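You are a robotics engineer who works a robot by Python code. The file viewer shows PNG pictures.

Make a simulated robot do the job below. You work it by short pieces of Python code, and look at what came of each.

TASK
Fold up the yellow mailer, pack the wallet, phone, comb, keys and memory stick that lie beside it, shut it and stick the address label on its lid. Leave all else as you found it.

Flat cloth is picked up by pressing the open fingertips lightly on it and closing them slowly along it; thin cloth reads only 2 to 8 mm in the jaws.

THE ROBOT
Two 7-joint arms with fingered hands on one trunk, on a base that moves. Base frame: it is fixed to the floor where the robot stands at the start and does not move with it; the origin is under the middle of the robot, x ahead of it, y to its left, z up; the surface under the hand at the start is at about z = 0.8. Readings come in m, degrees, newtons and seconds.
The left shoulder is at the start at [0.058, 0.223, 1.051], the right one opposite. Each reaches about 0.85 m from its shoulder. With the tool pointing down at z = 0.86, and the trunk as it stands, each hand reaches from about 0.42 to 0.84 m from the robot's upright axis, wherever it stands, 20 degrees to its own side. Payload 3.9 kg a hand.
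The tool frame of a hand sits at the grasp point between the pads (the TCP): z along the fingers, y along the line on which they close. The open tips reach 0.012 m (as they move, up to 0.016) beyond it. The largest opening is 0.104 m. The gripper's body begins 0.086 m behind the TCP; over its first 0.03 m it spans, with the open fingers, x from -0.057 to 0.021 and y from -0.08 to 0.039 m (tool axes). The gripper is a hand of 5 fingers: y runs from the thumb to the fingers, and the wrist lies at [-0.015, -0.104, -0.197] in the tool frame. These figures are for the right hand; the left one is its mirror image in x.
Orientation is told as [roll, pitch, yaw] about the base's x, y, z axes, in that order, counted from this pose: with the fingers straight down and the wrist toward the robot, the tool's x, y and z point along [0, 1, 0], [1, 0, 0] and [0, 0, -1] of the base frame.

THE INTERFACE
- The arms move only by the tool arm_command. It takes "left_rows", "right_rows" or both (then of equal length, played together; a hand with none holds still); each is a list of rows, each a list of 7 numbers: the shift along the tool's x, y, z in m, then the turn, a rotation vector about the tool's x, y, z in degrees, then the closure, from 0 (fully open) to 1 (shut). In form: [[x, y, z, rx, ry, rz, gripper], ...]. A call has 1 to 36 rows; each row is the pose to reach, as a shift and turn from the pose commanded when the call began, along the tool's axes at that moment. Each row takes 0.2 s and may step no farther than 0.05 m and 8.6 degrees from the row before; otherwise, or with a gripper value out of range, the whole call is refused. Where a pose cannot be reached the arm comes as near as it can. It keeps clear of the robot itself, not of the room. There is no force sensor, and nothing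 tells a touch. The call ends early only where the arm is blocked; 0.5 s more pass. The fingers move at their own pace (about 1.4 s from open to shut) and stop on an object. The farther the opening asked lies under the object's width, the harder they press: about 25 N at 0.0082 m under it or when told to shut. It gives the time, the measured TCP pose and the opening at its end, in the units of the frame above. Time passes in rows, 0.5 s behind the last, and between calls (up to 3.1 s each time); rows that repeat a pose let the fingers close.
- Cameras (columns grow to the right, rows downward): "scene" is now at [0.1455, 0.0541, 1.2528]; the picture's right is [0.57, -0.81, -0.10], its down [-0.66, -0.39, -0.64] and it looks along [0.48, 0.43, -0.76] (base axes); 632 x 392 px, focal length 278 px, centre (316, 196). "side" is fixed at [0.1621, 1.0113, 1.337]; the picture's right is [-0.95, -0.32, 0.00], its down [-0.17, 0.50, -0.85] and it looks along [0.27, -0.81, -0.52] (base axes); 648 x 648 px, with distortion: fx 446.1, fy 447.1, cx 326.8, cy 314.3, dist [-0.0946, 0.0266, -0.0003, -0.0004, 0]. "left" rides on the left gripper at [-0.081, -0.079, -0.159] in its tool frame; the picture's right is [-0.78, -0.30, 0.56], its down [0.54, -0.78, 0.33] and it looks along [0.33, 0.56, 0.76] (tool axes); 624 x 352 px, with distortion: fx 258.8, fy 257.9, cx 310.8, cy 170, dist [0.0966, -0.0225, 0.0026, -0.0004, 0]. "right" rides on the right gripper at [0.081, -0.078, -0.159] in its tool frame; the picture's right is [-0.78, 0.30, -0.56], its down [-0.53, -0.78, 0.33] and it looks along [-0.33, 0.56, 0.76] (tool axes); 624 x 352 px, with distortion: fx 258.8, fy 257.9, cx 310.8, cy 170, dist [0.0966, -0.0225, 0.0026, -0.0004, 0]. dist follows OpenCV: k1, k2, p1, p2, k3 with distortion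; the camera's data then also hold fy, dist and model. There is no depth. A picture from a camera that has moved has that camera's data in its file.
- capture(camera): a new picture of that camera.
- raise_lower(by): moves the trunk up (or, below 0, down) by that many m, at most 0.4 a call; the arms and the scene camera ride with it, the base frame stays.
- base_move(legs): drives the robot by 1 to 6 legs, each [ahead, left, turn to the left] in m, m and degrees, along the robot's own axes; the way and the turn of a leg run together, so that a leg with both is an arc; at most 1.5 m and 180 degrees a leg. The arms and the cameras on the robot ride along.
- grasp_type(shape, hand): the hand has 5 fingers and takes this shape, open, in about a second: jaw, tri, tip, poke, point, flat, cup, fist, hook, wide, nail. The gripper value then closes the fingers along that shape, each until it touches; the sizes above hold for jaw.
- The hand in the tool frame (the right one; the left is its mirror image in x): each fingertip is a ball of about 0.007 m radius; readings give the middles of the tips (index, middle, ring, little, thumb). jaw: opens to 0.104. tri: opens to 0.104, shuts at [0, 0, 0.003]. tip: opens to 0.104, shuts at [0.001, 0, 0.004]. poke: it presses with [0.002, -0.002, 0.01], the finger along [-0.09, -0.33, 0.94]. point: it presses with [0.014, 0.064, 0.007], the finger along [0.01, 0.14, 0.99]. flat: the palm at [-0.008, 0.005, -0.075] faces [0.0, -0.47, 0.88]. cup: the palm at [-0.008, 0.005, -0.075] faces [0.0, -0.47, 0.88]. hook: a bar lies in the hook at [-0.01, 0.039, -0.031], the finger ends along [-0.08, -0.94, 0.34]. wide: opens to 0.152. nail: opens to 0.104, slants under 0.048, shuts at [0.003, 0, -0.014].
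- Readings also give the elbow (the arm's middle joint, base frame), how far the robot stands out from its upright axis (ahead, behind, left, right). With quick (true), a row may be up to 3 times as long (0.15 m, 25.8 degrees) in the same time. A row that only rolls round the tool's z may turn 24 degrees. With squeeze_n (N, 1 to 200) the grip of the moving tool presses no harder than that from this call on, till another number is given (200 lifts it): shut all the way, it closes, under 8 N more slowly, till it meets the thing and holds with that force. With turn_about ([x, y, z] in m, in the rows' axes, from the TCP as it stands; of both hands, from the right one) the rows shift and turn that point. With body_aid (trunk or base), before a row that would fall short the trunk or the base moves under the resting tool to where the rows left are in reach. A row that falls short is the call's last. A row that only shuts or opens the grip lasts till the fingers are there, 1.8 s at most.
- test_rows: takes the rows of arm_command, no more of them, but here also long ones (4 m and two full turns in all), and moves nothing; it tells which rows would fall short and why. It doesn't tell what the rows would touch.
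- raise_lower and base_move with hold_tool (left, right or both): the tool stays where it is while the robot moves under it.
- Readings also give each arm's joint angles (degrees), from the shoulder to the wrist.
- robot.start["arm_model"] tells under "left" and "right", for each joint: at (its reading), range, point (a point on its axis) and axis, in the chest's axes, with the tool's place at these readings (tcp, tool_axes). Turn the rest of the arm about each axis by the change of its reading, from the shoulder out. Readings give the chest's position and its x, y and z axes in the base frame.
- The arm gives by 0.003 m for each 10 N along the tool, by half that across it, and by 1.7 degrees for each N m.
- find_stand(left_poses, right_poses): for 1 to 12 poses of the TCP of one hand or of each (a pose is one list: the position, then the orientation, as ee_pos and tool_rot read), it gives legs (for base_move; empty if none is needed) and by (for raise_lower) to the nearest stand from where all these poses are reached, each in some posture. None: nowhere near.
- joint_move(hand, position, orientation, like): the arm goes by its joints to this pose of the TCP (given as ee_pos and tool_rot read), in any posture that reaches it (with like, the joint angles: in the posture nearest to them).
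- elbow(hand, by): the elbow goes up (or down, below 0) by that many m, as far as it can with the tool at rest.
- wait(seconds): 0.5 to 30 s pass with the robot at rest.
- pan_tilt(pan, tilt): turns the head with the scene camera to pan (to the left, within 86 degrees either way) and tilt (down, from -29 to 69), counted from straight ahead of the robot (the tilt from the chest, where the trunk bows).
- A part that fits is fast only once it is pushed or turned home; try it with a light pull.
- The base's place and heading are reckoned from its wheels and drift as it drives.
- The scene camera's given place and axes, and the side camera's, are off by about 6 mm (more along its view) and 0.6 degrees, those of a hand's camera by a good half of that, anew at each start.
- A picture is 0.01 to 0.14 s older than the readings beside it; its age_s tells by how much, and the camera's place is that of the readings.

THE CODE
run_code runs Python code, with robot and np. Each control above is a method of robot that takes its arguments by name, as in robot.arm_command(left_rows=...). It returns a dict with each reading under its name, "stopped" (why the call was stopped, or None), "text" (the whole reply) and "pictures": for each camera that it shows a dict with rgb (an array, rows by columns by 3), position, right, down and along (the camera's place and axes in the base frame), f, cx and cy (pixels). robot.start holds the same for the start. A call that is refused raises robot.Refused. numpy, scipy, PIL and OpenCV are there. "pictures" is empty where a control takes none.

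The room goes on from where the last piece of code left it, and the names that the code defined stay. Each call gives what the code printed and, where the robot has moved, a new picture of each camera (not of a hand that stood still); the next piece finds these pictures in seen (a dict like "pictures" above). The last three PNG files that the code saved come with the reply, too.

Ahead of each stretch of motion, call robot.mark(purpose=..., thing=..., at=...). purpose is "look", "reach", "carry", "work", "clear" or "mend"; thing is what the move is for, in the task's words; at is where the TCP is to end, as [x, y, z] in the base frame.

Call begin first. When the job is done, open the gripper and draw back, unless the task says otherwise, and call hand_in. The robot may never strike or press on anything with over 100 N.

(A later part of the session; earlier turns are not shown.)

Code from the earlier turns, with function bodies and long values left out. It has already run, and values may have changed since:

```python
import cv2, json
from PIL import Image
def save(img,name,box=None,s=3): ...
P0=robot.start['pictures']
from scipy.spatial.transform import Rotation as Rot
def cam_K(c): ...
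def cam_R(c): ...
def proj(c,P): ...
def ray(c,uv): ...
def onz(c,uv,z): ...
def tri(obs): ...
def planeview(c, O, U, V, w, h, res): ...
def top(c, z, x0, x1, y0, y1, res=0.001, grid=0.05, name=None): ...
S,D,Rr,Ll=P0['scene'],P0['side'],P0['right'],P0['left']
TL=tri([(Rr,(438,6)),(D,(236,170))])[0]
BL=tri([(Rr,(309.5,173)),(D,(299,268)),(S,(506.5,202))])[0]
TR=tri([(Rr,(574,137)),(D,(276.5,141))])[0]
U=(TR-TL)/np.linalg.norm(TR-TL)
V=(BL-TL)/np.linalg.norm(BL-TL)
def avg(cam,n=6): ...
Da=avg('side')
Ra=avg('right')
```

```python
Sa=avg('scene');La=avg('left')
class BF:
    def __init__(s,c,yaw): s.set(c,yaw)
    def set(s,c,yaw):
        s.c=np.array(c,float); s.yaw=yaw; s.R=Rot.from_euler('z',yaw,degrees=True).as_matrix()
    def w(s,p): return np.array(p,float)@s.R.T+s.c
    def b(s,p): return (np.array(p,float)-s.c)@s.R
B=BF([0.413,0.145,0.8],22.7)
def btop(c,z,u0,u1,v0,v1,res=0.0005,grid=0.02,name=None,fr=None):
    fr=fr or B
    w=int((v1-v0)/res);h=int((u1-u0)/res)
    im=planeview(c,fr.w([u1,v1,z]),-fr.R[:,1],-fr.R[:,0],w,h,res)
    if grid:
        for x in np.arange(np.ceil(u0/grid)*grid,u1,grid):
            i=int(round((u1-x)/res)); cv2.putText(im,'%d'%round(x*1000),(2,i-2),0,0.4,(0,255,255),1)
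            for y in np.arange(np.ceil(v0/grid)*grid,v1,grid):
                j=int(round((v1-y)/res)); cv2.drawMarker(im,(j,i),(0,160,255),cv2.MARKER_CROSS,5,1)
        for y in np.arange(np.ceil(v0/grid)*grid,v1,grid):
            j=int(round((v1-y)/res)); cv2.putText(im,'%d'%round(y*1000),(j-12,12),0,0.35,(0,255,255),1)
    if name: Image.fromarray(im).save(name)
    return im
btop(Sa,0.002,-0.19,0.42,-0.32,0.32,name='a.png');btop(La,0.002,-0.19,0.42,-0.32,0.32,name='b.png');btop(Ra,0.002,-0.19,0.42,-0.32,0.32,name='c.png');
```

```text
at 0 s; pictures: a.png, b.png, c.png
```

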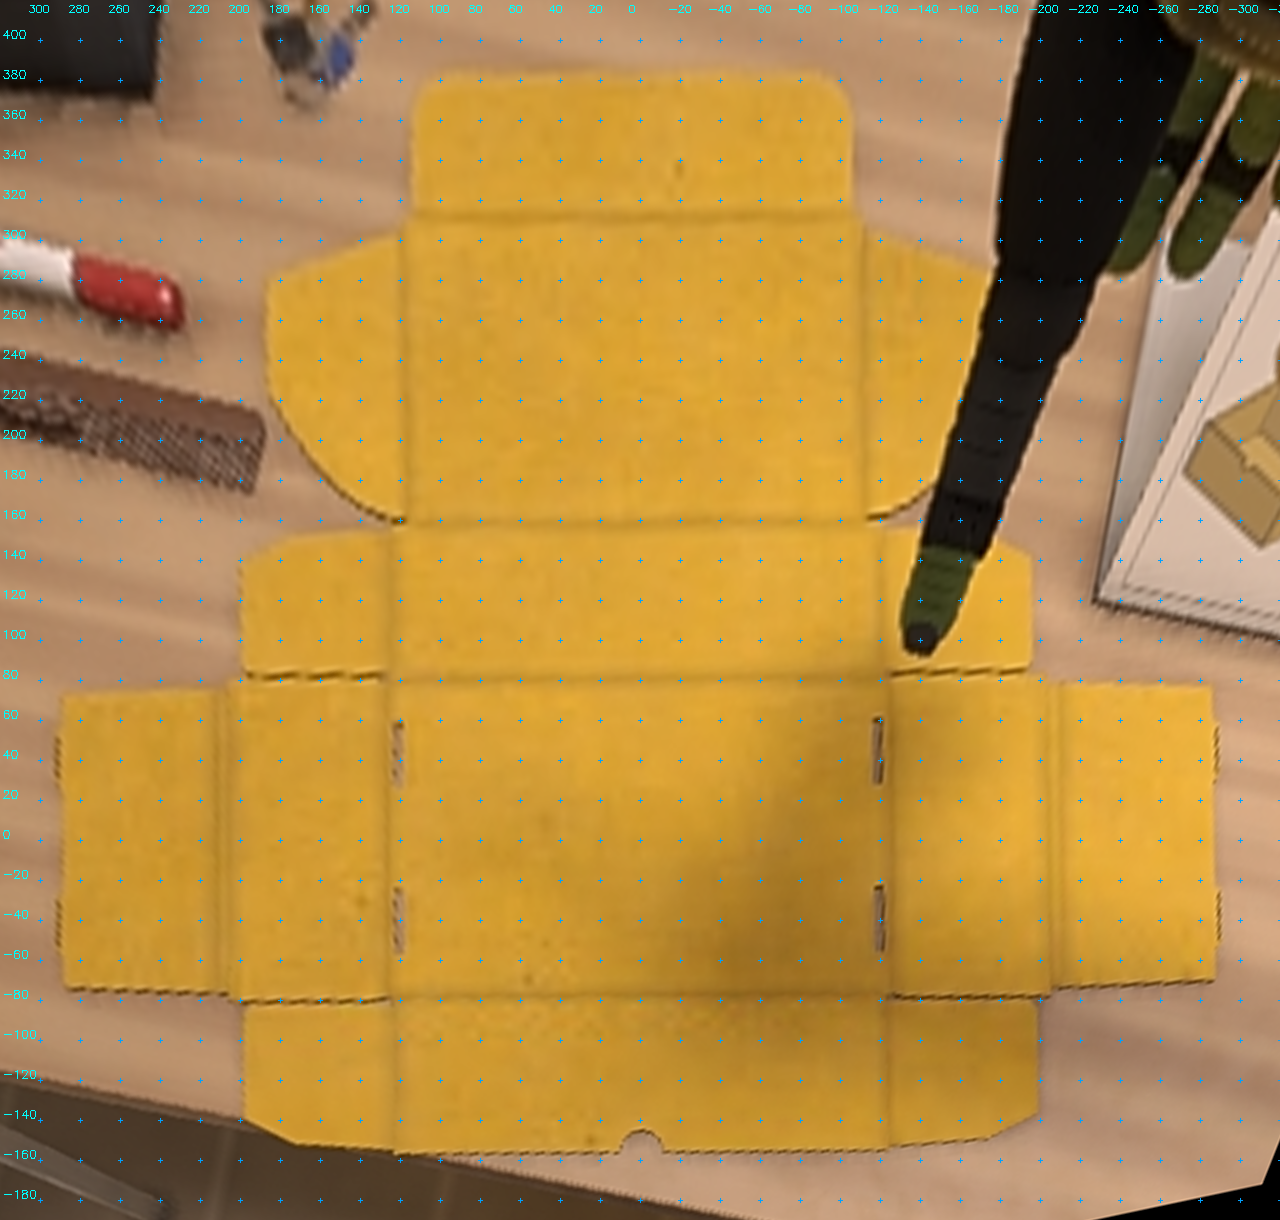

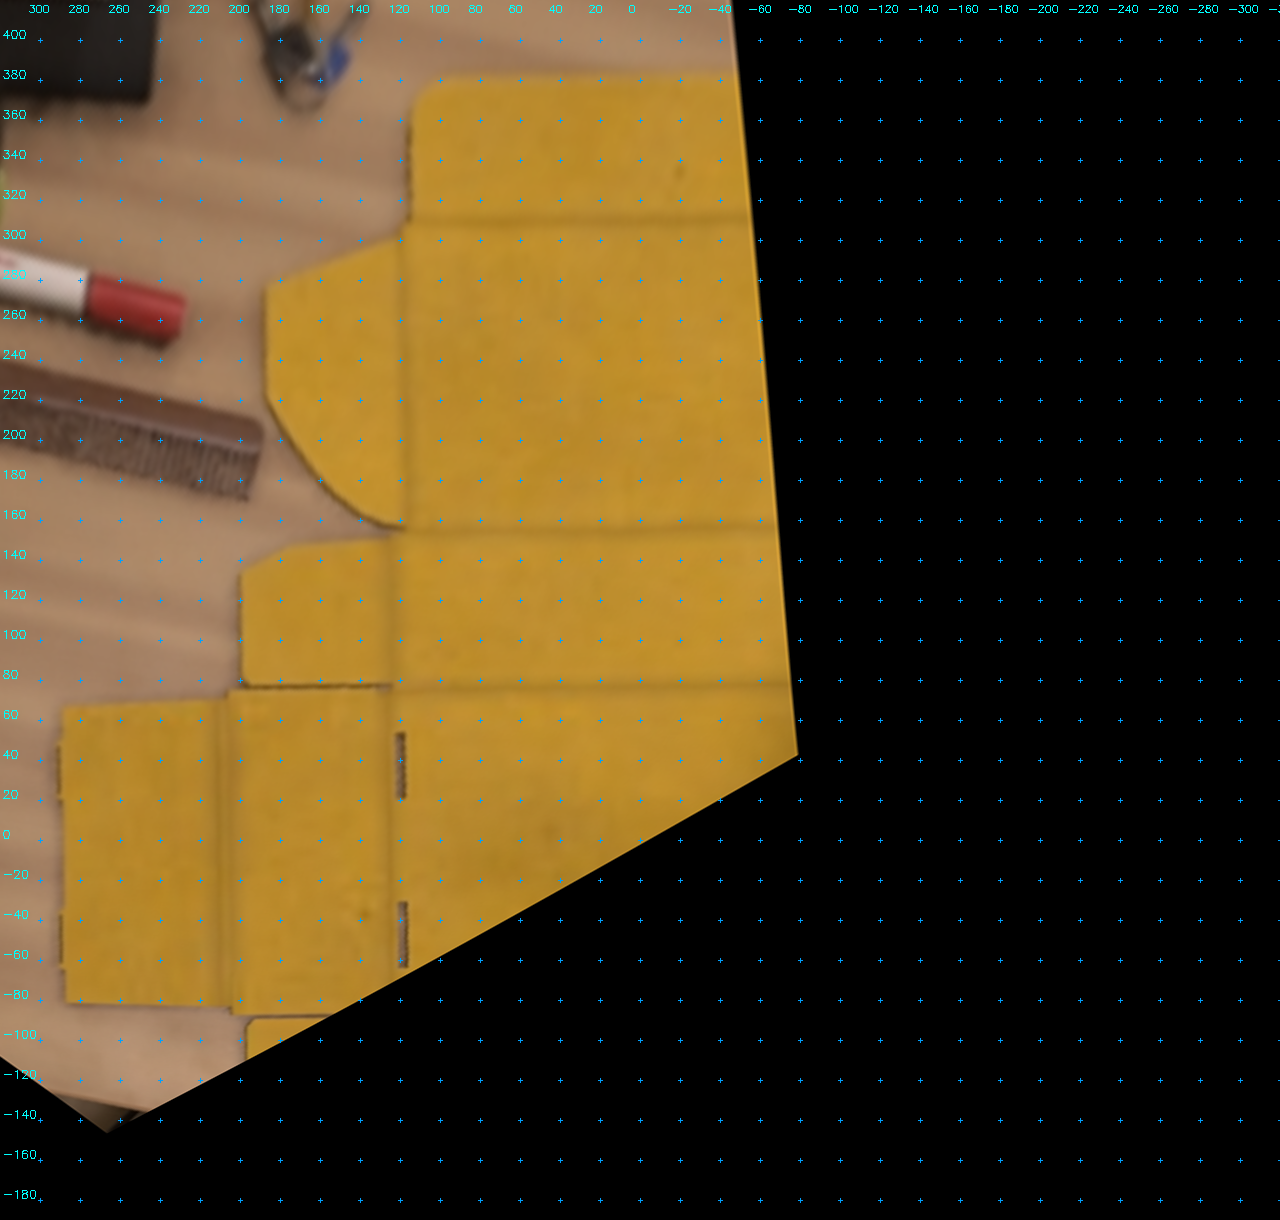

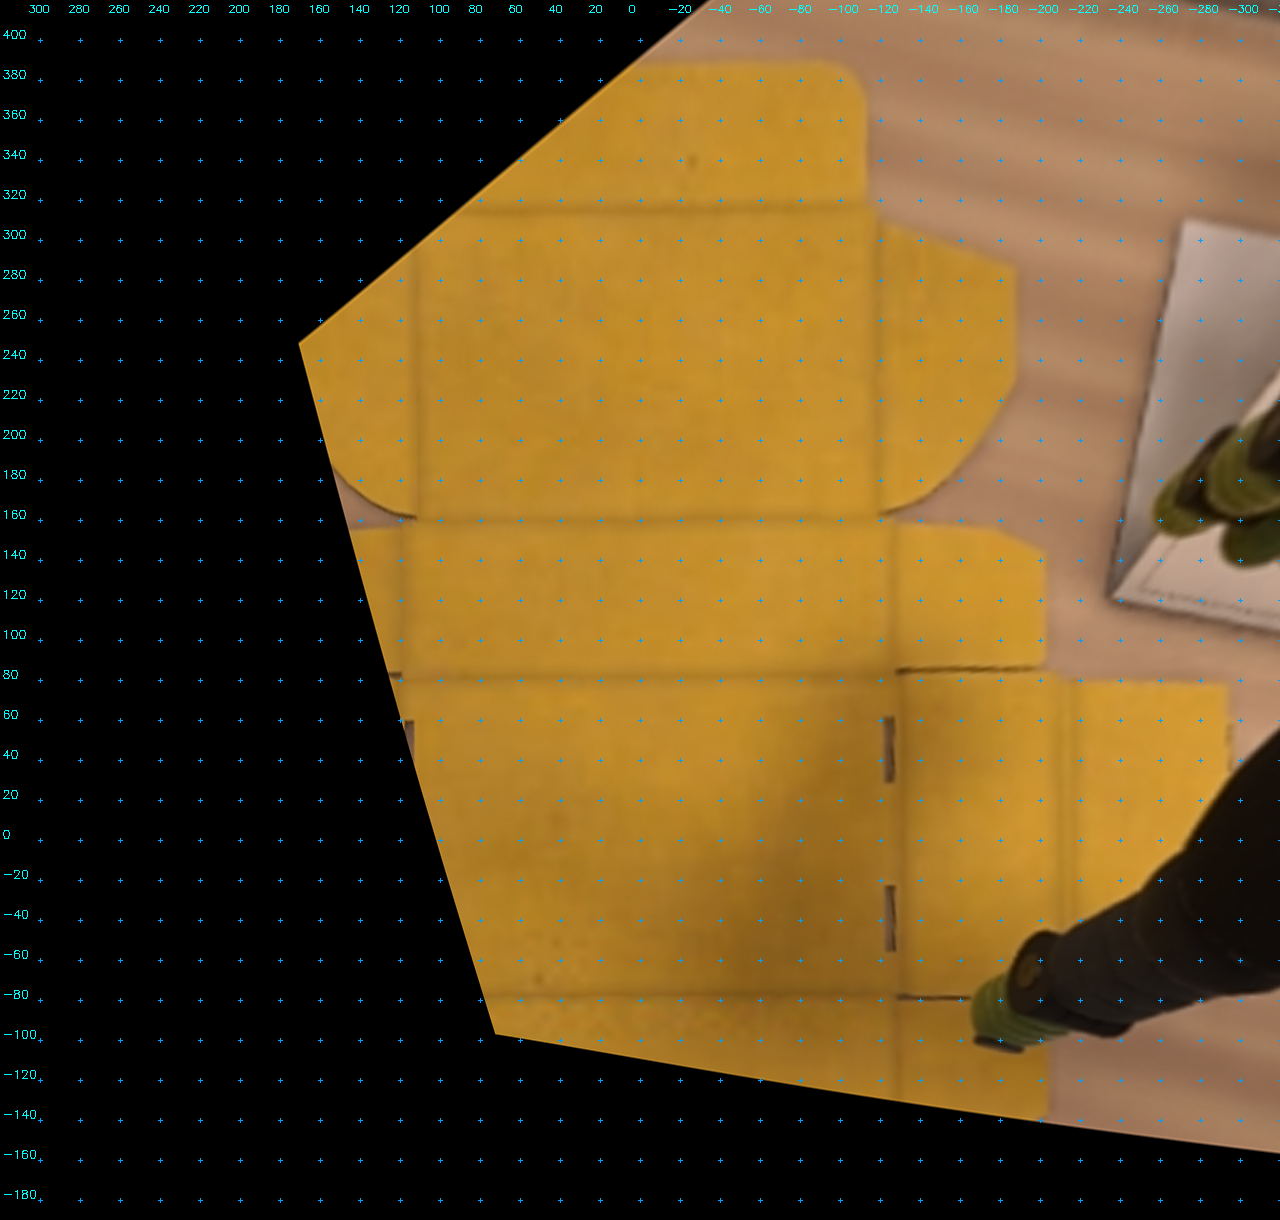

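```python
AM=robot.start['arm_model']
R0=np.array([[0,1,0],[1,0,0],[0,0,-1.]]).T
def rpy2R(rpy): return Rot.from_euler('xyz',rpy,degrees=True).as_matrix()@R0
def R2rpy(R): return Rot.from_matrix(R@R0.T).as_euler('xyz',degrees=True)
def rv(a,ang):
    a=np.array(a,float);a=a/np.linalg.norm(a);K=np.array([[0,-a[2],a[1]],[a[2],0,-a[0]],[-a[1],a[0],0]]);t=np.radians(ang)
    return np.eye(3)+np.sin(t)*K+(1-np.cos(t))*K@K
def fk(h,q,chest):
    m=AM[h];R=np.eye(3);t=np.zeros(3);pts=[];ax=[]
    for i in range(7):
        p=np.array(m['point'][i]);a=np.array(m['axis'][i])
        pts.append(R@p+t);ax.append(R@a)
        Ri=rv(a,q[i]-m['at'][i]); t=R@(p-Ri@p)+t; R=R@Ri
    cp,cR=chest
    return cp+cR@(R@np.array(m['tcp'])+t), cR@R@np.array(m['tool_axes']).T, np.array(pts)@cR.T+cp, np.array(ax)@cR.T
def chest_of(r): return np.array(r['chest position']),np.array(r['chest axes']).T
def ik(h,p,R,q0,chest,it=60):
    q=np.array(q0,float);rg=np.array(AM[h]['range'])
    for k in range(it):
        pp,RR,pts,ax=fk(h,q,chest)
        e=np.r_[p-pp,0.3*Rot.from_matrix(R@RR.T).as_rotvec()]
        if np.linalg.norm(e)<2e-4 and k>8: break
        J=np.r_[np.cross(ax,pp-pts).T,0.3*ax.T]
        Jp=J.T@np.linalg.inv(J@J.T+1e-4*np.eye(6))
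        mid=rg.mean(1);hw=(rg[:,1]-rg[:,0])/2
        g=-((q-mid)/hw)**3*0.15
        dq=Jp@e+((np.eye(7)-Jp@J)@g if k<it-15 else 0)
        dq*=min(1,0.3/np.abs(dq).max())
        q=np.clip(q+np.degrees(dq),rg[:,0]+1,rg[:,1]-1)
    pp,RR,pts,ax=fk(h,q,chest)
    e=np.r_[p-pp,0.3*Rot.from_matrix(R@RR.T).as_rotvec()]
    return q,np.linalg.norm(e),float(np.min(np.minimum(q-rg[:,0],rg[:,1]-q))),pts
st=robot.start
for h in ('left','right'):
    p,R,pts,_=fk(h,st[h+'_joint angles'],chest_of(st)); print(p,R2rpy(R),pts[3],st[h+'_elbow'])
def ori(yaw,pitch=0,roll=0,fr=None):
    # yaw: heading of tool y in box frame; pitch>0: fingers (tool z) lean toward heading; roll>0: fingers lean to the left of heading
    fr=fr or B
    return fr.R@rv([0,0,1],yaw)@rv([0,1,0],-pitch)@rv([1,0,0],roll)@R0
tests={'hold R':('right',[-0.02,-0.04,0.012],ori(45)),'holdR90':('right',[0,-0.04,0.012],ori(80)),'holdR0':('right',[-0.02,-0.04,0.012],ori(20,15)),
'front L':('left',[-0.17,0.05,0.012],ori(0,-10)),'front L90':('left',[-0.17,0.05,0.012],ori(-80,0)),'earL':('left',[0.11,0.2,0.012],ori(-90,-15)),'sideL':('left',[0,0.3,0.012],ori(-90,-15)),
'rollL':('left',[0,0.11,0.03],ori(-90,-25)),'lid':('left',[0.1,0.0,0.3],ori(-60,30)),'back':('left',[0.05,0.08,0.08],ori(-90,20))}
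for dz in (0.1,0.2):
  for u in (-0.44,-0.5,-0.56):
    ch=(B.w([u,0,0.257+dz]),B.R)
    print(dz,u,[(k,round(r[1],3),round(r[2])) for k,(h,p,R) in tests.items() for r in [ik(h,B.w(p),R,[20,40,40,110,60,-70,0] if h=='left' else [20,40,-40,110,-60,70,0],ch)]])
print(robot.find_stand(left_poses=[list(B.w(p))+list(R2rpy(R)) for k,(h,p,R) in tests.items() if h=='left'],right_poses=[list(B.w(p))+list(R2rpy(R)) for k,(h,p,R) in tests.items() if h=='right'])['text'])
```

```text
[0.3195 0.4612 1.0496] [ 0.0047 -0.103  -0.0178] [0.0685 0.5459 0.9905] [0.069, 0.5448, 0.9888]
[0.4319 0.0515 1.0118] [ 0.0384  0.0889 -0.0357] [ 0.3725 -0.2543  1.1361] [0.3731, -0.2528, 1.1375]
0.1 -0.44 [('hold R', np.float64(0.0), 1), ('holdR90', np.float64(0.0), 18), ('holdR0', np.float64(0.0), 19), ('front L', np.float64(0.0), 1), ('front L90', np.float64(0.0), 9), ('earL', np.float64(0.0), 24), ('sideL', np.float64(0.0), 21), ('rollL', np.float64(0.0), 17), ('lid', np.float64(0.0), 42), ('back', np.float64(0.0), 31)]
0.1 -0.5 [('hold R', np.float64(0.0), 1), ('holdR90', np.float64(0.0), 26), ('holdR0', np.float64(0.0), 29), ('front L', np.float64(0.0), 2), ('front L90', np.float64(0.0), 20), ('earL', np.float64(0.0), 27), ('sideL', np.float64(0.0), 21), ('rollL', np.float64(0.0), 19), ('lid', np.float64(0.0), 40), ('back', np.float64(0.0), 30)]
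0.1 -0.56 [('hold R', np.float64(0.0), 1), ('holdR90', np.float64(0.0), 37), ('holdR0', np.float64(0.0), 41), ('front L', np.float64(0.0), 6), ('front L90', np.float64(0.0), 32), ('earL', np.float64(0.026), 3), ('sideL', np.float64(0.0), 22), ('rollL', np.float64(0.0), 22), ('lid', np.float64(0.0), 35), ('back', np.float64(0.0), 29)]
0.2 -0.44 [('hold R', np.float64(0.0), 4), ('holdR90', np.float64(0.0), 29), ('holdR0', np.float64(0.0), 33), ('front L', np.float64(0.0), 18), ('front L90', np.float64(0.0), 23), ('earL', np.float64(0.0), 33), ('sideL', np.float64(0.0), 28), ('rollL', np.float64(0.0), 24), ('lid', np.float64(0.0), 41), ('back', np.float64(0.0), 34)]
0.2 -0.5 [('hold R', np.float64(0.0), 9), ('holdR90', np.float64(0.0), 37), ('holdR0', np.float64(0.0), 43), ('front L', np.float64(0.0), 25), ('front L90', np.float64(0.0), 32), ('earL', np.float64(0.0), 14), ('sideL', np.float64(0.0), 29), ('rollL', np.float64(0.0), 28), ('lid', np.float64(0.0), 39), ('back', np.float64(0.0), 33)]
0.2 -0.56 [('hold R', np.float64(0.0), 8), ('holdR90', np.float64(0.0), 39), ('holdR0', np.float64(0.0), 48), ('front L', np.float64(0.0), 26), ('front L90', np.float64(0.0), 39), ('earL', np.float64(0.051), 3), ('sideL', np.float64(0.0), 31), ('rollL', np.float64(0.0), 32), ('lid', np.float64(0.0), 34), ('back', np.float64(0.0), 14)]
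legs: [[0.0, 0.075, 0.0]]
by: 0.1
at 0 s; pictures: scene, side
```

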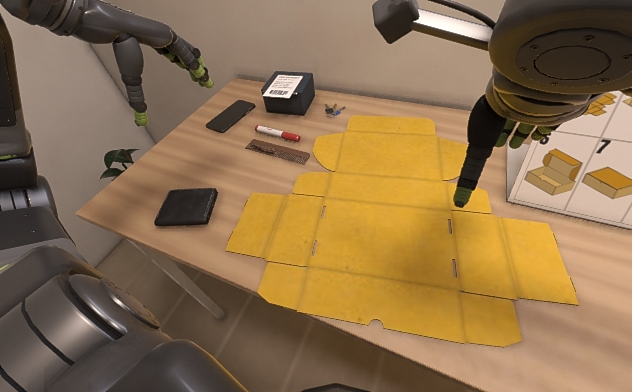

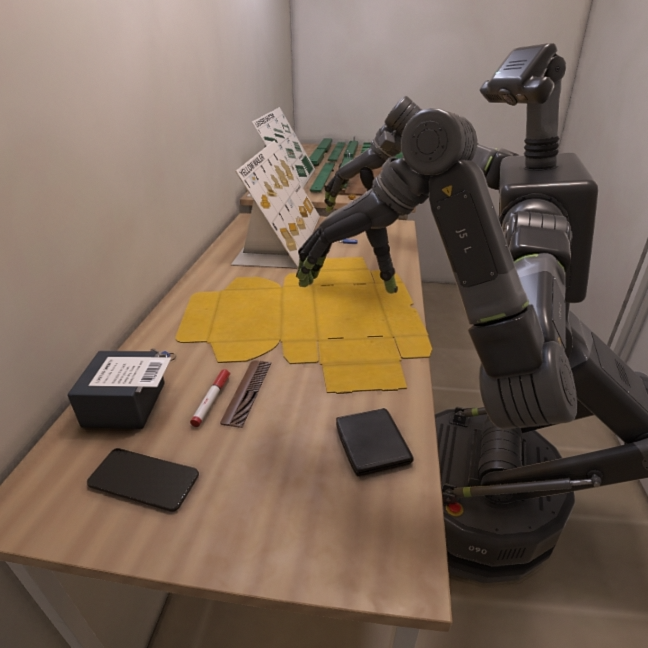

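```python
LOG=[]
def keep(r,tag=''):
    global last
    last=r; LOG.append((tag,r)); return r
def brief(r):
    for k in ('stopped','t','left_ee_pos','left_tool_rot','left_finger_gap','left_joint angles','right_ee_pos','right_tool_rot','right_finger_gap','right_joint angles','robot x, y, heading','chest position','head pan, tilt'):
        if k in r: print(' ',k,r[k])
robot.mark(purpose='reach',thing='yellow mailer',at=[0.38,0.22,1.01])
r=keep(robot.raise_lower(by=0.19,hold_tool='both')); print(r['text'])
r=keep(robot.base_move(legs=[[0,0,22.5]])); brief(r)
r=keep(robot.pan_tilt(pan=-8,tilt=55)); print(r['text'])
```

```text
t: 3.4
left_ee_pos: [0.3206, 0.4623, 1.0466]
left_tool_rot: [0.0, 0.1, 0.0]
left_finger_gap: 0.1036
left_shape: jaw
left_fingertips: [[-0.0068, 0.0582, 0.003], [0.0107, 0.0586, 0.0036], [0.0275, 0.0597, 0.0001], [0.0435, 0.0566, -0.0196], [-0.0001, -0.0596, 0.0016]]
left_joint angles: [-9.8, 48.5, 43.2, 125.3, 61.6, -96.5, 3.7]
left_elbow: [-0.013, 0.4773, 1.0446]
right_ee_pos: [0.4332, 0.0532, 1.0094]
right_tool_rot: [-0.2, 0.1, 0.0]
right_finger_gap: 0.1036
right_shape: jaw
right_fingertips: [[0.0066, 0.0571, 0.003], [-0.0109, 0.0599, 0.0037], [-0.0278, 0.059, 0.0], [-0.0432, 0.0567, -0.0194], [0.0004, -0.0588, 0.002]]
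right_joint angles: [88.2, 10.9, -95.5, 105.9, -130.3, 89.0, -82.7]
right_elbow: [0.3365, -0.2687, 1.238]
trunk travel left (down, up): [-0.365, 0.026]
robot x, y, heading: [-0.0015, 0.0011, -0.2]
stands out: [0.509, 0.324, 0.554, 0.319]
chest position: [-0.0281, 0.0024, 1.2493]
chest axes: [[1.0, 0.0, -0.004], [0.0, 1.0, -0.002], [0.004, 0.002, 1.0]]
head pan, tilt: [35.5, 41.9]
  stopped None
  t 5.2
  left_ee_pos [0.1225, 0.5488, 1.0469]
  left_tool_rot [-0.1, 0.1, 22.1]
  left_finger_gap 0.1037
  left_joint angles [-9.7, 48.6, 43.3, 125.4, 61.6, -96.6, 3.7]
  right_ee_pos [0.3805, 0.2132, 1.0104]
  right_tool_rot [0.0, 0.2, 22.2]
  right_finger_gap 0.1036
  right_joint angles [88.2, 10.9, -95.5, 106.0, -130.2, 89.1, -82.8]
  robot x, y, heading [-0.0007, -0.0027, 22.3]
  chest position [-0.0269, -0.0084, 1.2496]
  head pan, tilt [35.5, 41.9]
t: 6.7
left_ee_pos: [0.1224, 0.5491, 1.0469]
left_tool_rot: [-0.1, 0.1, 22.1]
left_finger_gap: 0.1037
left_shape: jaw
left_fingertips: [[-0.0068, 0.0582, 0.003], [0.0107, 0.0586, 0.0036], [0.0275, 0.0597, 0.0001], [0.0435, 0.0566, -0.0196], [-0.0001, -0.0596, 0.0016]]
left_joint angles: [-9.7, 48.6, 43.3, 125.3, 61.6, -96.6, 3.7]
left_elbow: [-0.188, 0.4357, 1.0408]
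right_ee_pos: [0.3802, 0.2133, 1.0105]
right_tool_rot: [0.0, 0.2, 22.1]
right_finger_gap: 0.1036
right_shape: jaw
right_fingertips: [[0.0066, 0.0571, 0.003], [-0.0109, 0.0599, 0.0037], [-0.0278, 0.059, 0.0], [-0.0432, 0.0567, -0.0194], [0.0004, -0.0588, 0.002]]
right_joint angles: [88.2, 10.9, -95.5, 105.9, -130.2, 89.1, -82.8]
right_elbow: [0.4129, -0.1191, 1.2365]
trunk travel left (down, up): [-0.364, 0.028]
robot x, y, heading: [-0.0007, -0.0027, 22.2]
stands out: [0.509, 0.324, 0.554, 0.319]
chest position: [-0.0272, -0.0084, 1.2496]
chest axes: [[0.9263, 0.3768, -0.004], [-0.3768, 0.9263, -0.002], [0.003, 0.0034, 1.0]]
head pan, tilt: [-7.9, 55.0]
at 7 s; pictures: scene, right, left, side
```

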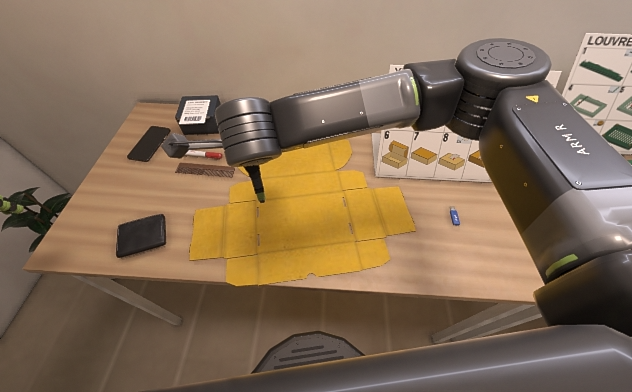

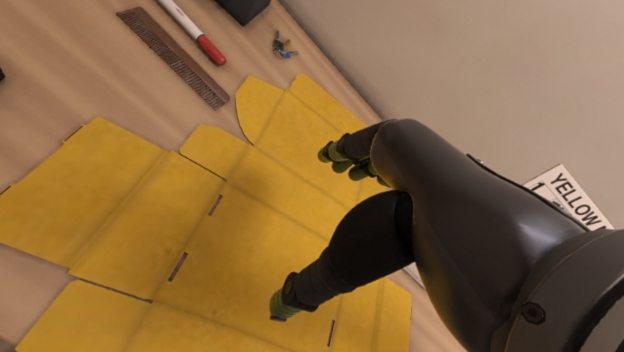

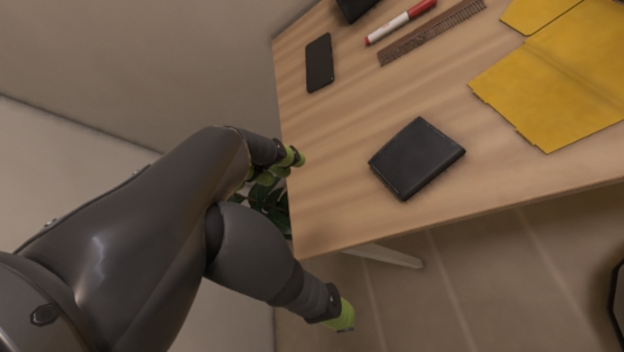

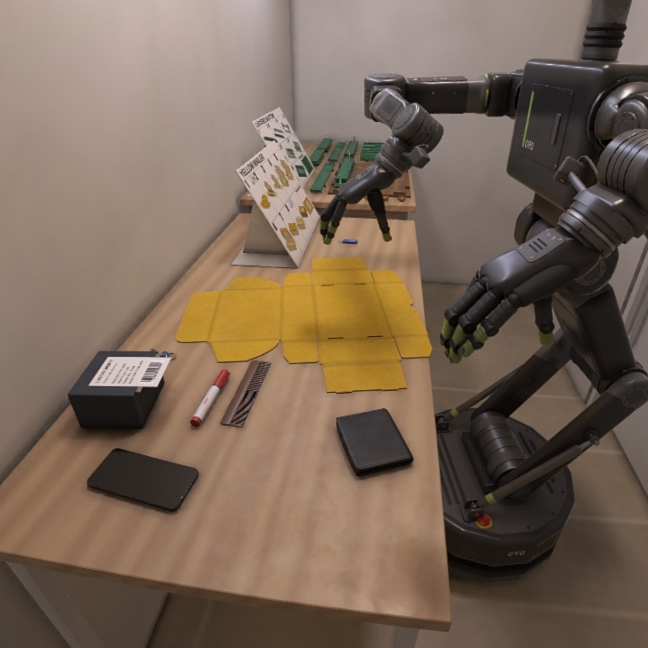

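```python
from scipy.optimize import least_squares
from scipy.ndimage import map_coordinates
CMD={}
def meas(r,h): return np.array(r[h+'_ee_pos']),rpy2R(r[h+'_tool_rot'])
for h in ('left','right'): CMD[h]=list(meas(last,h))+[0.0]
def snap(cams=('scene','side','left','right'),n=3): return {c:dict(avg(c,n),name=c) for c in cams}
SET=[{k:dict(v,name=k) for k,v in zip(('scene','side','left','right'),(Sa,Da,La,Ra))}, snap()]
# blank edges: (name of offset param, p0, p1, outward normal) in mm
def edges(g):
    E=[]
    for s in (1,-1):
        E+=[((-18,s*g['side']),(18,s*g['side']),(0,s)),((-g['sf0'],s*220),(-g['sf1'],s*280),(-1,0)),((g['sf0'],s*220),(g['sf1'],s*280),(1,0)),
            ((-92,s*g['fe']),(-132,s*g['fe']),(0,s)),((92,s*g['be']),(132,s*g['be']),(0,s)),((232,s*g['df']),(274,s*g['df']),(0,s)),((320,s*g['tw']),(355,s*g['tw']),(0,s)),
            ((-g['fw'],s*20),(-g['fw'],s*115),(-1,0)),((g['tk'],s*2),(g['tk'],s*80),(1,0))]
    return E
G0=dict(side=288,sf0=75.5,sf1=73.5,fe=199,be=198,df=184,tw=110.5,fw=157,tk=384)
def yel(img):
    f=img.astype(float)+1; return (f[...,0]-f[...,2])/(f[...,0]+f[...,2])
def find_edges(c,fr,g,srch=0.012,n=6):
    Y=(c['rgb'][...,0].astype(float)+c['rgb'][...,1])/2-c['rgb'][...,2]; Yn=yel(c['rgb']); br=c['rgb'][...,0].astype(float); out=[]
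    for ei,(p0,p1,nn) in enumerate(edges(g)):
        for t in np.linspace(0,1,n):
            p=(np.array(p0)*(1-t)+np.array(p1)*t)/1000; ss=np.linspace(-srch,srch,61)
            P=fr.w(np.c_[p[0]+ss*nn[0],p[1]+ss*nn[1],np.full(61,0.0015)]); uv=proj(c,P)
            if np.isnan(uv).any() or uv.min()<2 or uv[:,0].max()>Y.shape[1]-3 or uv[:,1].max()>Y.shape[0]-3: continue
            y=map_coordinates(Y,uv.T[::-1],order=1); yn=map_coordinates(Yn,uv.T[::-1],order=1); b=map_coordinates(br,uv.T[::-1],order=1)
            if yn[:5].mean()<0.42 or yn[-5:].mean()>0.38 or b[-5:].mean()<90: continue
            m=(y[:5].mean()+y[-5:].mean())/2; k=np.argmax(y<m)
            if k<3: continue
            f=(y[k-1]-m)/(y[k-1]-y[k]); out.append((ei,uv[k-1]*(1-f)+uv[k]*f))
    return out
CAL={k:np.zeros(6) for k in ('scene','side','left','right')}
def corr(c,x=None):
    x=CAL[c['name']] if x is None else x
    R=cam_R(c); d=dict(c); d['position']=np.array(c['position'])+R.T@x[:3]
    R2=Rot.from_rotvec(x[3:]).as_matrix().T@R; d['right'],d['down'],d['along']=R2; return d
def calib(sets,verbose=True):
    global G0
    names=['scene','side','left','right'];gk=list(G0)
    obs=[(si,c,find_edges(corr(c),B,G0)) for si,s in enumerate(sets) for c in s.values()]
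    sig=np.r_[[.005,.005,.008,.008,.008,.008]*2,[.003,.003,.004,.005,.005,.005]*2]
    def res(x):
        g=dict(zip(gk,x[28:28+len(gk)]));E=edges(g);out=[x[:24]/sig]
        dr=x[-3:]; out.append(dr/[0.003,0.003,0.3])
        for si,c,o in obs:
            if not o: continue
            old=(si==0 or c['name']=='side')
            fr=BF(x[24:27]+(np.r_[dr[:2],0] if old else 0),x[27]+(dr[2] if old else 0))
            i=names.index(c['name']);cc=corr(c,x[6*i:6*i+6])
            uv=np.array([u for e,u in o]);Q=fr.b(onz(cc,uv,fr.c[2]+0.0015))[:,:2]*1000
            p0=np.array([E[e][0] for e,u in o],float);p1=np.array([E[e][1] for e,u in o],float);d=(p1-p0);d/=np.linalg.norm(d,axis=1)[:,None]
            dist=np.linalg.norm(fr.w(np.c_[Q/1000,np.zeros(len(Q))])-cc['position'],axis=1)
            out.append(((Q-p0)[:,0]*d[:,1]-(Q-p0)[:,1]*d[:,0])/(dist/c['f']*1000*0.8))
        return np.concatenate(out)
    x0=np.r_[np.concatenate([CAL[k] for k in names]),B.c,B.yaw,[G0[k] for k in gk],0,0,0]
    s=least_squares(res,x0,loss='soft_l1',x_scale='jac'); x=s.x
    for i,k in enumerate(names): CAL[k]=x[6*i:6*i+6]
    B.set(x[24:27],x[27]);G0=dict(zip(gk,x[28:28+len(gk)]))
    if verbose:
        sd=np.sqrt(np.diag(np.linalg.inv(s.jac.T@s.jac)))
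        print([(si,c['name'],len(o)) for si,c,o in obs],'rms',np.sqrt(np.mean(s.fun**2)));print(CAL);print(B.c,B.yaw,sd[24:28],'drift',x[-3:]);print({k:round(float(v),1) for k,v in G0.items()})
calib(SET,False);calib(SET)
```

```text
[(0, 'scene', 99), (0, 'side', 69), (0, 'left', 43), (0, 'right', 33), (1, 'scene', 75), (1, 'side', 82), (1, 'left', 23), (1, 'right', 62)] rms 0.2725485220507962
{'scene': array([ 0.0013, -0.0006, -0.0007,  0.0006, -0.0008, -0.0049]), 'side': array([-0.0043, -0.006 ,  0.0112,  0.001 , -0.0044, -0.0051]), 'left': array([ 0.0024, -0.0036,  0.0045,  0.0029, -0.0022,  0.0013]), 'right': array([-0.0013, -0.001 , -0.0009, -0.0008, -0.0048, -0.0054])}
[0.4141 0.1399 0.8066] 22.71660562410799 [0.0021 0.0019 0.0035 0.1892] drift [-0.0012  0.0047  0.6959]
{'side': 284.3, 'sf0': 74.7, 'sf1': 72.4, 'fe': 196.0, 'be': 195.7, 'df': 181.7, 'tw': 109.2, 'fw': 155.3, 'tk': 377.8}
at 7 s; pictures: none, as the robot has not moved
```

```python
from scipy.spatial.transform import Slerp
def ang(Ra,Rb): return np.degrees(np.linalg.norm(Rot.from_matrix(Ra.T@Rb).as_rotvec()))
def plan(segs,step=0.04,turn=8.0,start=None):
    # segs: list of dict(left=(p,R,g),right=(p,R,g),n=..,step=..); p in world; None keeps
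    cur={h:list((start or CMD)[h]) for h in CMD}; out={h:[] for h in CMD}; used=set()
    for s in segs:
        tg={}
        for h in CMD:
            t=s.get(h); 
            if t is None: tg[h]=cur[h]
            else:
                used.add(h); t=list(t)+[None]*(3-len(t)); tg[h]=[cur[h][i] if t[i] is None else t[i] for i in range(3)]; tg[h][0]=np.array(tg[h][0],float)
        n=max([s.get('n',1)]+[int(np.ceil(max(np.linalg.norm(tg[h][0]-cur[h][0])/s.get('step',step),ang(cur[h][1],tg[h][1])/s.get('turn',turn))-1e-6)) for h in CMD])
        for h in CMD:
            w=Rot.from_matrix(cur[h][1].T@tg[h][1]).as_rotvec()
            for k in range(1,n+1):
                f=k/n; out[h].append((cur[h][0]*(1-f)+tg[h][0]*f,cur[h][1]@Rot.from_rotvec(w*f).as_matrix(),cur[h][2]*(1-f)+tg[h][2]*f))
        cur=tg
    return {h:out[h] for h in used}
def rows_of(h,poses):
    p0,Rr0,_=CMD[h]
    return [[float(x) for x in np.r_[Rr0.T@(p-p0),np.degrees(Rot.from_matrix(Rr0.T@R).as_rotvec()),np.clip(g,0,1)]] for p,R,g in poses]
def test(pl):
    kw={}
    for h in pl:
        ps=pl[h]; 
        if len(ps)>36: ps=[ps[int(round(i))] for i in np.linspace(0,len(ps)-1,36)]
        kw[h+'_rows']=rows_of(h,ps)
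    r=robot.test_rows(**kw); print('TEST',len(ps),r['text']); return r
def status(r=None):
    r=r or last
    for h in CMD:
        p,R=meas(r,h); print('  %s box %s err mm %s rot err %.1f gap %.4f q %s'%(h,np.round(B.b(p)*1000,1),np.round(B.R.T@(p-CMD[h][0])*1000,1),ang(R,CMD[h][1]),r[h+'_finger_gap'],r[h+'_joint angles']))
def run(pl,tag='',quiet=False,**kw):
    n=len(next(iter(pl.values())))
    for i in range(0,n,36):
        r=keep(robot.arm_command(**{h+'_rows':rows_of(h,pl[h][i:i+36]) for h in pl},**kw),tag)
        for h in pl: CMD[h]=list(pl[h][i:i+36][-1])
        if r['stopped'] : print('STOPPED',r['stopped']); print(r['text']); break
    if not quiet: print('t',r['t'],'rows',n); status(r)
    return r
def resync(h): CMD[h]=list(meas(last,h))+[CMD[h][2]]
def mark(p,t,at): robot.mark(purpose=p,thing=t,at=[round(float(x),3) for x in at])
def G(gap): return float(np.clip(1-gap/0.104,0,1))
def hand_spheres(h,p,R,g=None,tips=None):
    if tips is None:
        a=np.array([[0.006,0.059,0.003],[-0.011,0.059,0.004],[-0.028,0.06,0],[-0.043,0.057,-0.019],[0,-0.06,0.002]]);b=np.array([[0.006,0.007,0.004],[-0.011,0.007,0.004],[-0.027,0.008,0],[-0.042,0.01,-0.012],[0,-0.008,0.003]])
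        tips=a*(1-g)+b*g
    else:
        tips=np.array(tips,float)*([-1,1,1] if h=='left' else 1)
    Sx=[]
    for x in (0.002,-0.018,-0.038):
        for y,z in ((0.022,-0.085),(-0.005,-0.10),(-0.035,-0.118)): Sx.append((x,y,z,0.018))
    Sx+=[(-0.015,-0.06,-0.142,0.038),(-0.015,-0.104,-0.197,0.055),(0.088,-0.088,-0.175,0.028),(0.05,-0.085,-0.165,0.018)]
    for i in range(4):
        k=np.array([0.008-0.0175*i,0.026,-0.08+0.004*(i==3)]);t=tips[i];m=(k+t)/2;d=np.linalg.norm(t-k);L=0.094 if i<3 else 0.08
        nn=np.cross(t-k,[1,0,0]);nn/=np.linalg.norm(nn);nn*=np.sign(nn[1]+1e-9);m=m+nn*np.sqrt(max(L*L-d*d,0))/2*0.9
        for f in (0.33,0.66,1): Sx.append((*(k+(m-k)*f),0.0095))
        for f,rr in ((0.25,.009),(0.5,.0085),(0.75,.008),(1,.007)): Sx.append((*(m+(t-m)*f),rr))
    k=np.array([0,-0.048,-0.10]);t=tips[4]
    for f,rr in ((0.1,.019),(0.3,.018),(0.5,.013),(0.65,.011),(0.78,.010),(0.9,.008),(1,.007)): Sx.append((*(k+(t-k)*f+np.array([0,-0.006*np.sin(np.pi*f),0])),rr))
    Sx=np.array(Sx); 
    if h=='left': Sx[:,0]*=-1
    return np.c_[Sx[:,:3]@R.T+p,Sx[:,3]]
def handgap(a,b): return float(np.min(np.linalg.norm(a[:,None,:3]-b[None,:,:3],axis=2)-a[:,None,3]-b[None,:,3]))
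def check(pl):
    n=len(next(iter(pl.values())));m=[];lo={h:[] for h in CMD}
    for i in range(n):
        s={h:hand_spheres(h,*(pl[h][i] if h in pl else CMD[h])) for h in CMD}; m.append(handgap(s['left'],s['right']))
    print('min hand gap %.3f at row %d'%(min(m),np.argmin(m)))
def drawhand(im,c,h,s=1,r=None):
    r=r or last; p,R=meas(r,h)
    for sp in hand_spheres(h,p,R,tips=r[h+'_fingertips']):
        uv=proj(c,sp[:3])[0]
        if np.isnan(uv).any(): continue
        cv2.circle(im,tuple(int(round(x)) for x in (uv+0.5)*s-0.5),int(round(sp[3]*c['f']/((sp[:3]-c['position'])@c['along'])*s)),(0,255,0),1)
c=corr(SET[1]['side']);im=cv2.resize(c['rgb'],None,fx=3,fy=3,interpolation=cv2.INTER_CUBIC)
drawhand(im,c,'left',3);drawhand(im,c,'right',3);Image.fromarray(im[150:1200,850:]).save('a.png')
segs=[dict(right=(B.w([0.0,-0.05,0.06]),ori(75),1.0),left=(B.w([-0.15,0.09,0.07]),ori(-25,20),G(0.04)))]
pl=plan(segs);test(pl);check(pl)
pl=plan(segs+[dict(right=(B.w([0.0,-0.05,0.01]),),left=(B.w([-0.15,0.09,0.015]),))]);test(pl);
```

```text
TEST 11 left hand would fall short: row 4, 5, 6, 7, 8, 9, 10, 11 (row 4: joint 4 at its end (1 is at the shoulder); short by 0.008 m and 1.0 degrees; another posture of the arm reaches the last pose; with body_aid the robot looks for a place from which the rows are in reach)
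right hand would fall short: row 11 (row 11: joint 3 at its end (1 is at the shoulder); short by 0.016 m and 8.0 degrees; another posture of the arm reaches the last pose; with body_aid the robot looks for a place from which the rows are in reach)
left fingertips at the last pose, as now bent (base frame): [[0.297, 0.156, 0.895], [0.299, 0.173, 0.894], [0.299, 0.19, 0.898], [0.29, 0.205, 0.915], [0.187, 0.167, 0.856]]
right fingertips at the last pose, as now bent (base frame): [[0.421, 0.148, 0.865], [0.438, 0.152, 0.864], [0.455, 0.154, 0.868], [0.47, 0.154, 0.887], [0.443, 0.033, 0.866]]
min hand gap 0.137 at row 10
TEST 13 left hand would fall short: row 4, 5, 6, 7, 8, 9, 10, 11, 12, 13 (row 4: joint 4 at its end (1 is at the shoulder); short by 0.008 m and 1.0 degrees; another posture of the arm reaches the last pose; with body_aid the robot looks for a place from which the rows are in reach)
right hand would fall short: row 11, 12, 13 (row 11: joint 3 at its end (1 is at the shoulder); short by 0.016 m and 8.0 degrees; another posture of the arm reaches the last pose; with body_aid the robot looks for a place from which the rows are in reach)
left fingertips at the last pose, as now bent (base frame): [[0.297, 0.156, 0.84], [0.299, 0.173, 0.839], [0.299, 0.19, 0.843], [0.29, 0.206, 0.86], [0.187, 0.167, 0.801]]
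right fingertips at the last pose, as now bent (base frame): [[0.421, 0.148, 0.815], [0.438, 0.152, 0.814], [0.455, 0.154, 0.818], [0.47, 0.154, 0.837], [0.443, 0.033, 0.816]]
at 7 s; pictures: scene, side, a.png
```

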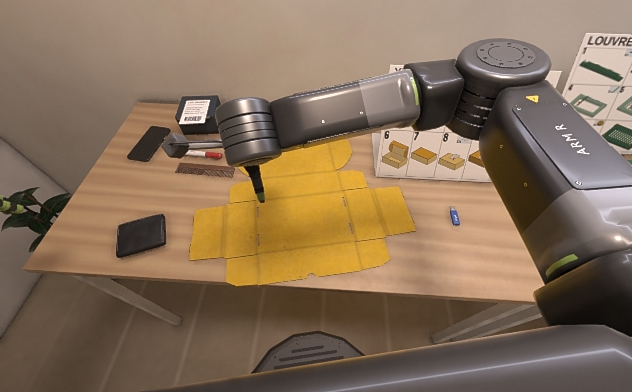

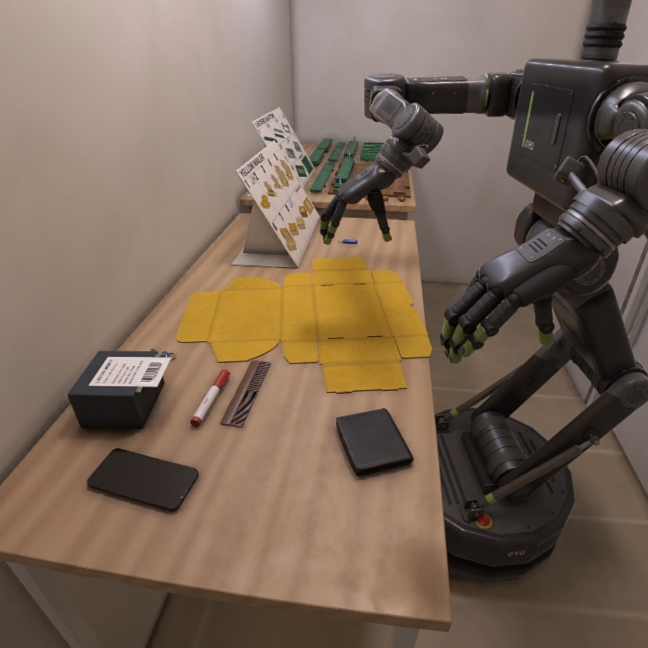

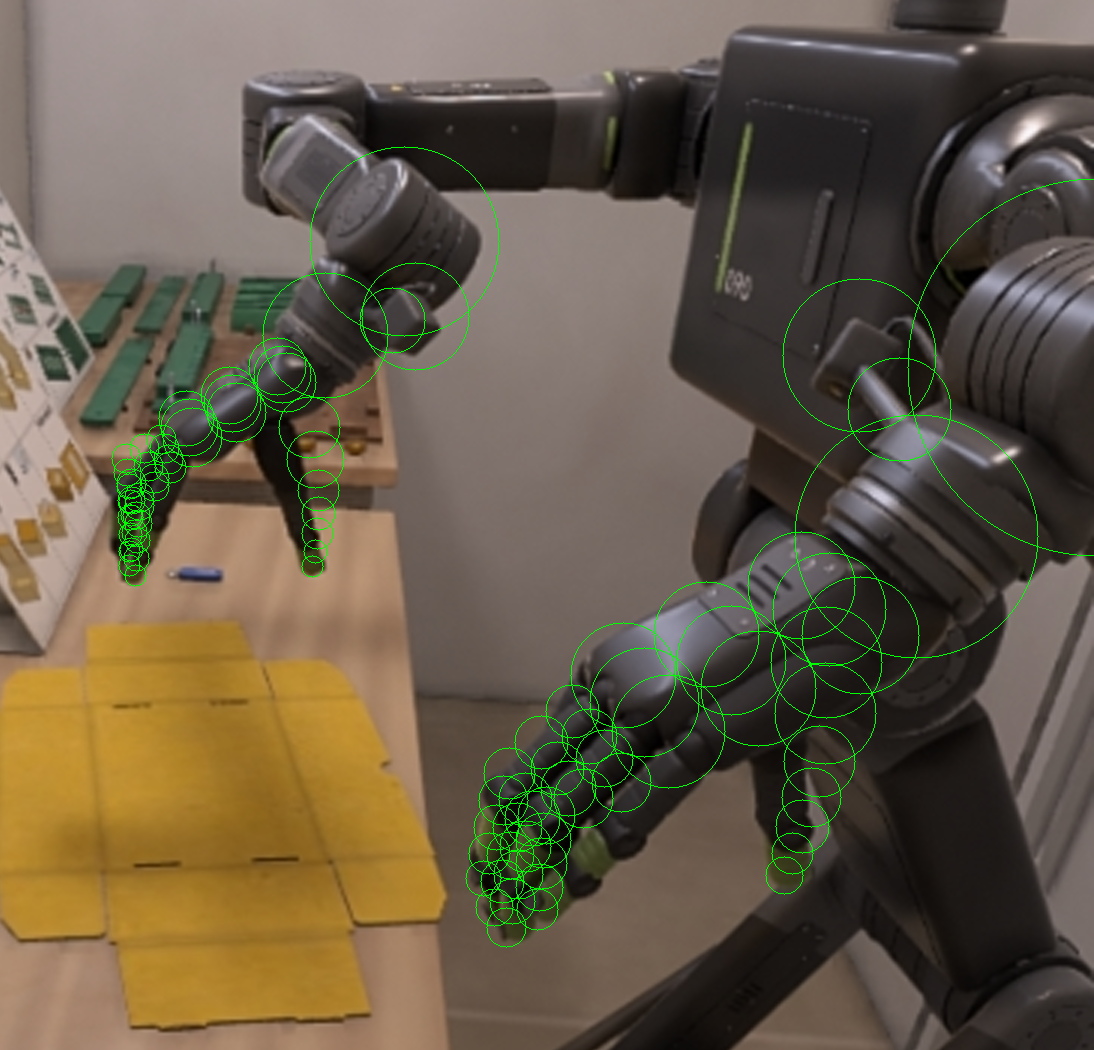

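```python
ch=chest_of(last)
for q0 in ([20,30,-30,90,-60,60,0],[40,40,-60,90,-90,60,-20],last['right_joint angles']):
    q,e,m,pts=ik('right',B.w([0,-0.05,0.06]),ori(75),q0,ch,120);print(np.round(q),round(e,4),round(m),B.b(pts[3]))
segs=[dict(left=(B.w([-0.11,0.30,0.11]),ori(-25,5),G(0.06))),dict(left=(B.w([-0.15,0.09,0.06]),ori(-30,20),G(0.04))),dict(left=(B.w([-0.15,0.09,0.015]),)),dict(left=(B.w([-0.09,0.09,0.07]),ori(-25,10))),dict(left=(B.w([-0.02,0.09,0.05]),ori(-25,0)))]
pl=plan(segs);test(pl);check(pl)
q=last['left_joint angles']
for p,R,g in pl['left']:
    q,e,m,pts=ik('left',p,R,q,ch,20);print(np.round(q),round(e,4),round(m),B.b(pts[3]),B.b(pts[5]))
```

```text
[  42.   33.  -54.   95. -110.   64.  147.] 0.0001 25 [-0.234  -0.361   0.2389]
[  42.   34.  -55.   95. -109.   63.  148.] 0.0001 24 [-0.2333 -0.3618  0.2403]
[  70.   39.  -95.   94.  -91.   39. -171.] 0.1911 1 [-0.1786 -0.3848  0.3504]
TEST 19 every row is in reach
left fingertips at the last pose, as now bent (base frame): [[0.419, 0.206, 0.855], [0.421, 0.223, 0.854], [0.423, 0.24, 0.858], [0.42, 0.255, 0.877], [0.303, 0.217, 0.856]]
min hand gap 0.004 at row 18
[-16.  49.  40. 129.  62. -89.   4.] 0.0 15 [-0.4629  0.5085  0.2401] [-0.2162  0.4829  0.4144]
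[-19.  48.  36. 132.  61. -83.   5.] 0.0 12 [-0.4757  0.5065  0.2405] [-0.2169  0.4593  0.391 ]
[-21.  48.  30. 134.  58. -78.   5.] 0.0 10 [-0.4829  0.5038  0.2392] [-0.217   0.4358  0.3677]
[-22.  47.  23. 135.  54. -73.   5.] 0.0 9 [-0.4855  0.5012  0.2367] [-0.2164  0.4122  0.3442]
[-21.  47.  15. 136.  50. -68.   5.] 0.0 8 [-0.4837  0.4986  0.2331] [-0.2153  0.3886  0.3208]
[-20.  47.   7. 135.  45. -64.   4.] 0.0 9 [-0.4781  0.4953  0.2279] [-0.2135  0.3649  0.2974]
[-20.  44.   0. 138.  38. -61.   8.] 0.0 6 [-0.4821  0.4831  0.216 ] [-0.2264  0.3351  0.2836]
[-19.  41.  -7. 139.  29. -59.  10.] 0.0 5 [-0.486   0.4674  0.2022] [-0.2389  0.3054  0.2694]
[-19.  37. -14. 140.  21. -57.  12.] 0.0 4 [-0.4908  0.4487  0.188 ] [-0.2511  0.2756  0.2549]
[-19.  33. -20. 139.  12. -55.  13.] 0.0 5 [-0.4962  0.428   0.1749] [-0.2631  0.2457  0.2401]
[-19.  29. -27. 137.   3. -52.  15.] 0.0 7 [-0.502   0.4066  0.1637] [-0.2746  0.2158  0.225 ]
[-20.  25. -33. 135.  -5. -49.  16.] 0.0 9 [-0.5074  0.3852  0.1546] [-0.2859  0.1858  0.2096]
[-19.  27. -34. 131.  -7. -44.  19.] 0.0 13 [-0.5064  0.3916  0.1573] [-0.2859  0.1858  0.1871]
[-19.  27. -35. 127.  -9. -40.  22.] 0.0 17 [-0.5051  0.395   0.1586] [-0.2859  0.1858  0.1646]
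[-12.  27. -37. 129.  -6. -51.  24.] 0.0 15 [-0.4692  0.3935  0.1499] [-0.2606  0.1778  0.1923]
[ -5.  26. -39. 130.  -2. -61.  24.] 0.0 14 [-0.4315  0.3873  0.1436] [-0.2346  0.1697  0.2195]
[  3.  25. -39. 129.   3. -71.  25.] 0.0 15 [-0.3921  0.3781  0.1412] [-0.2079  0.1616  0.2461]
[ 12.  23. -40. 121.  10. -75.  25.] 0.0 23 [-0.3457  0.3709  0.1467] [-0.1585  0.1549  0.2474]
[ 20.  22. -42. 112.  16. -76.  24.] 0.0 32 [-0.3027  0.3626  0.1581] [-0.1083  0.1478  0.2472]
at 7 s; pictures: scene, side
```

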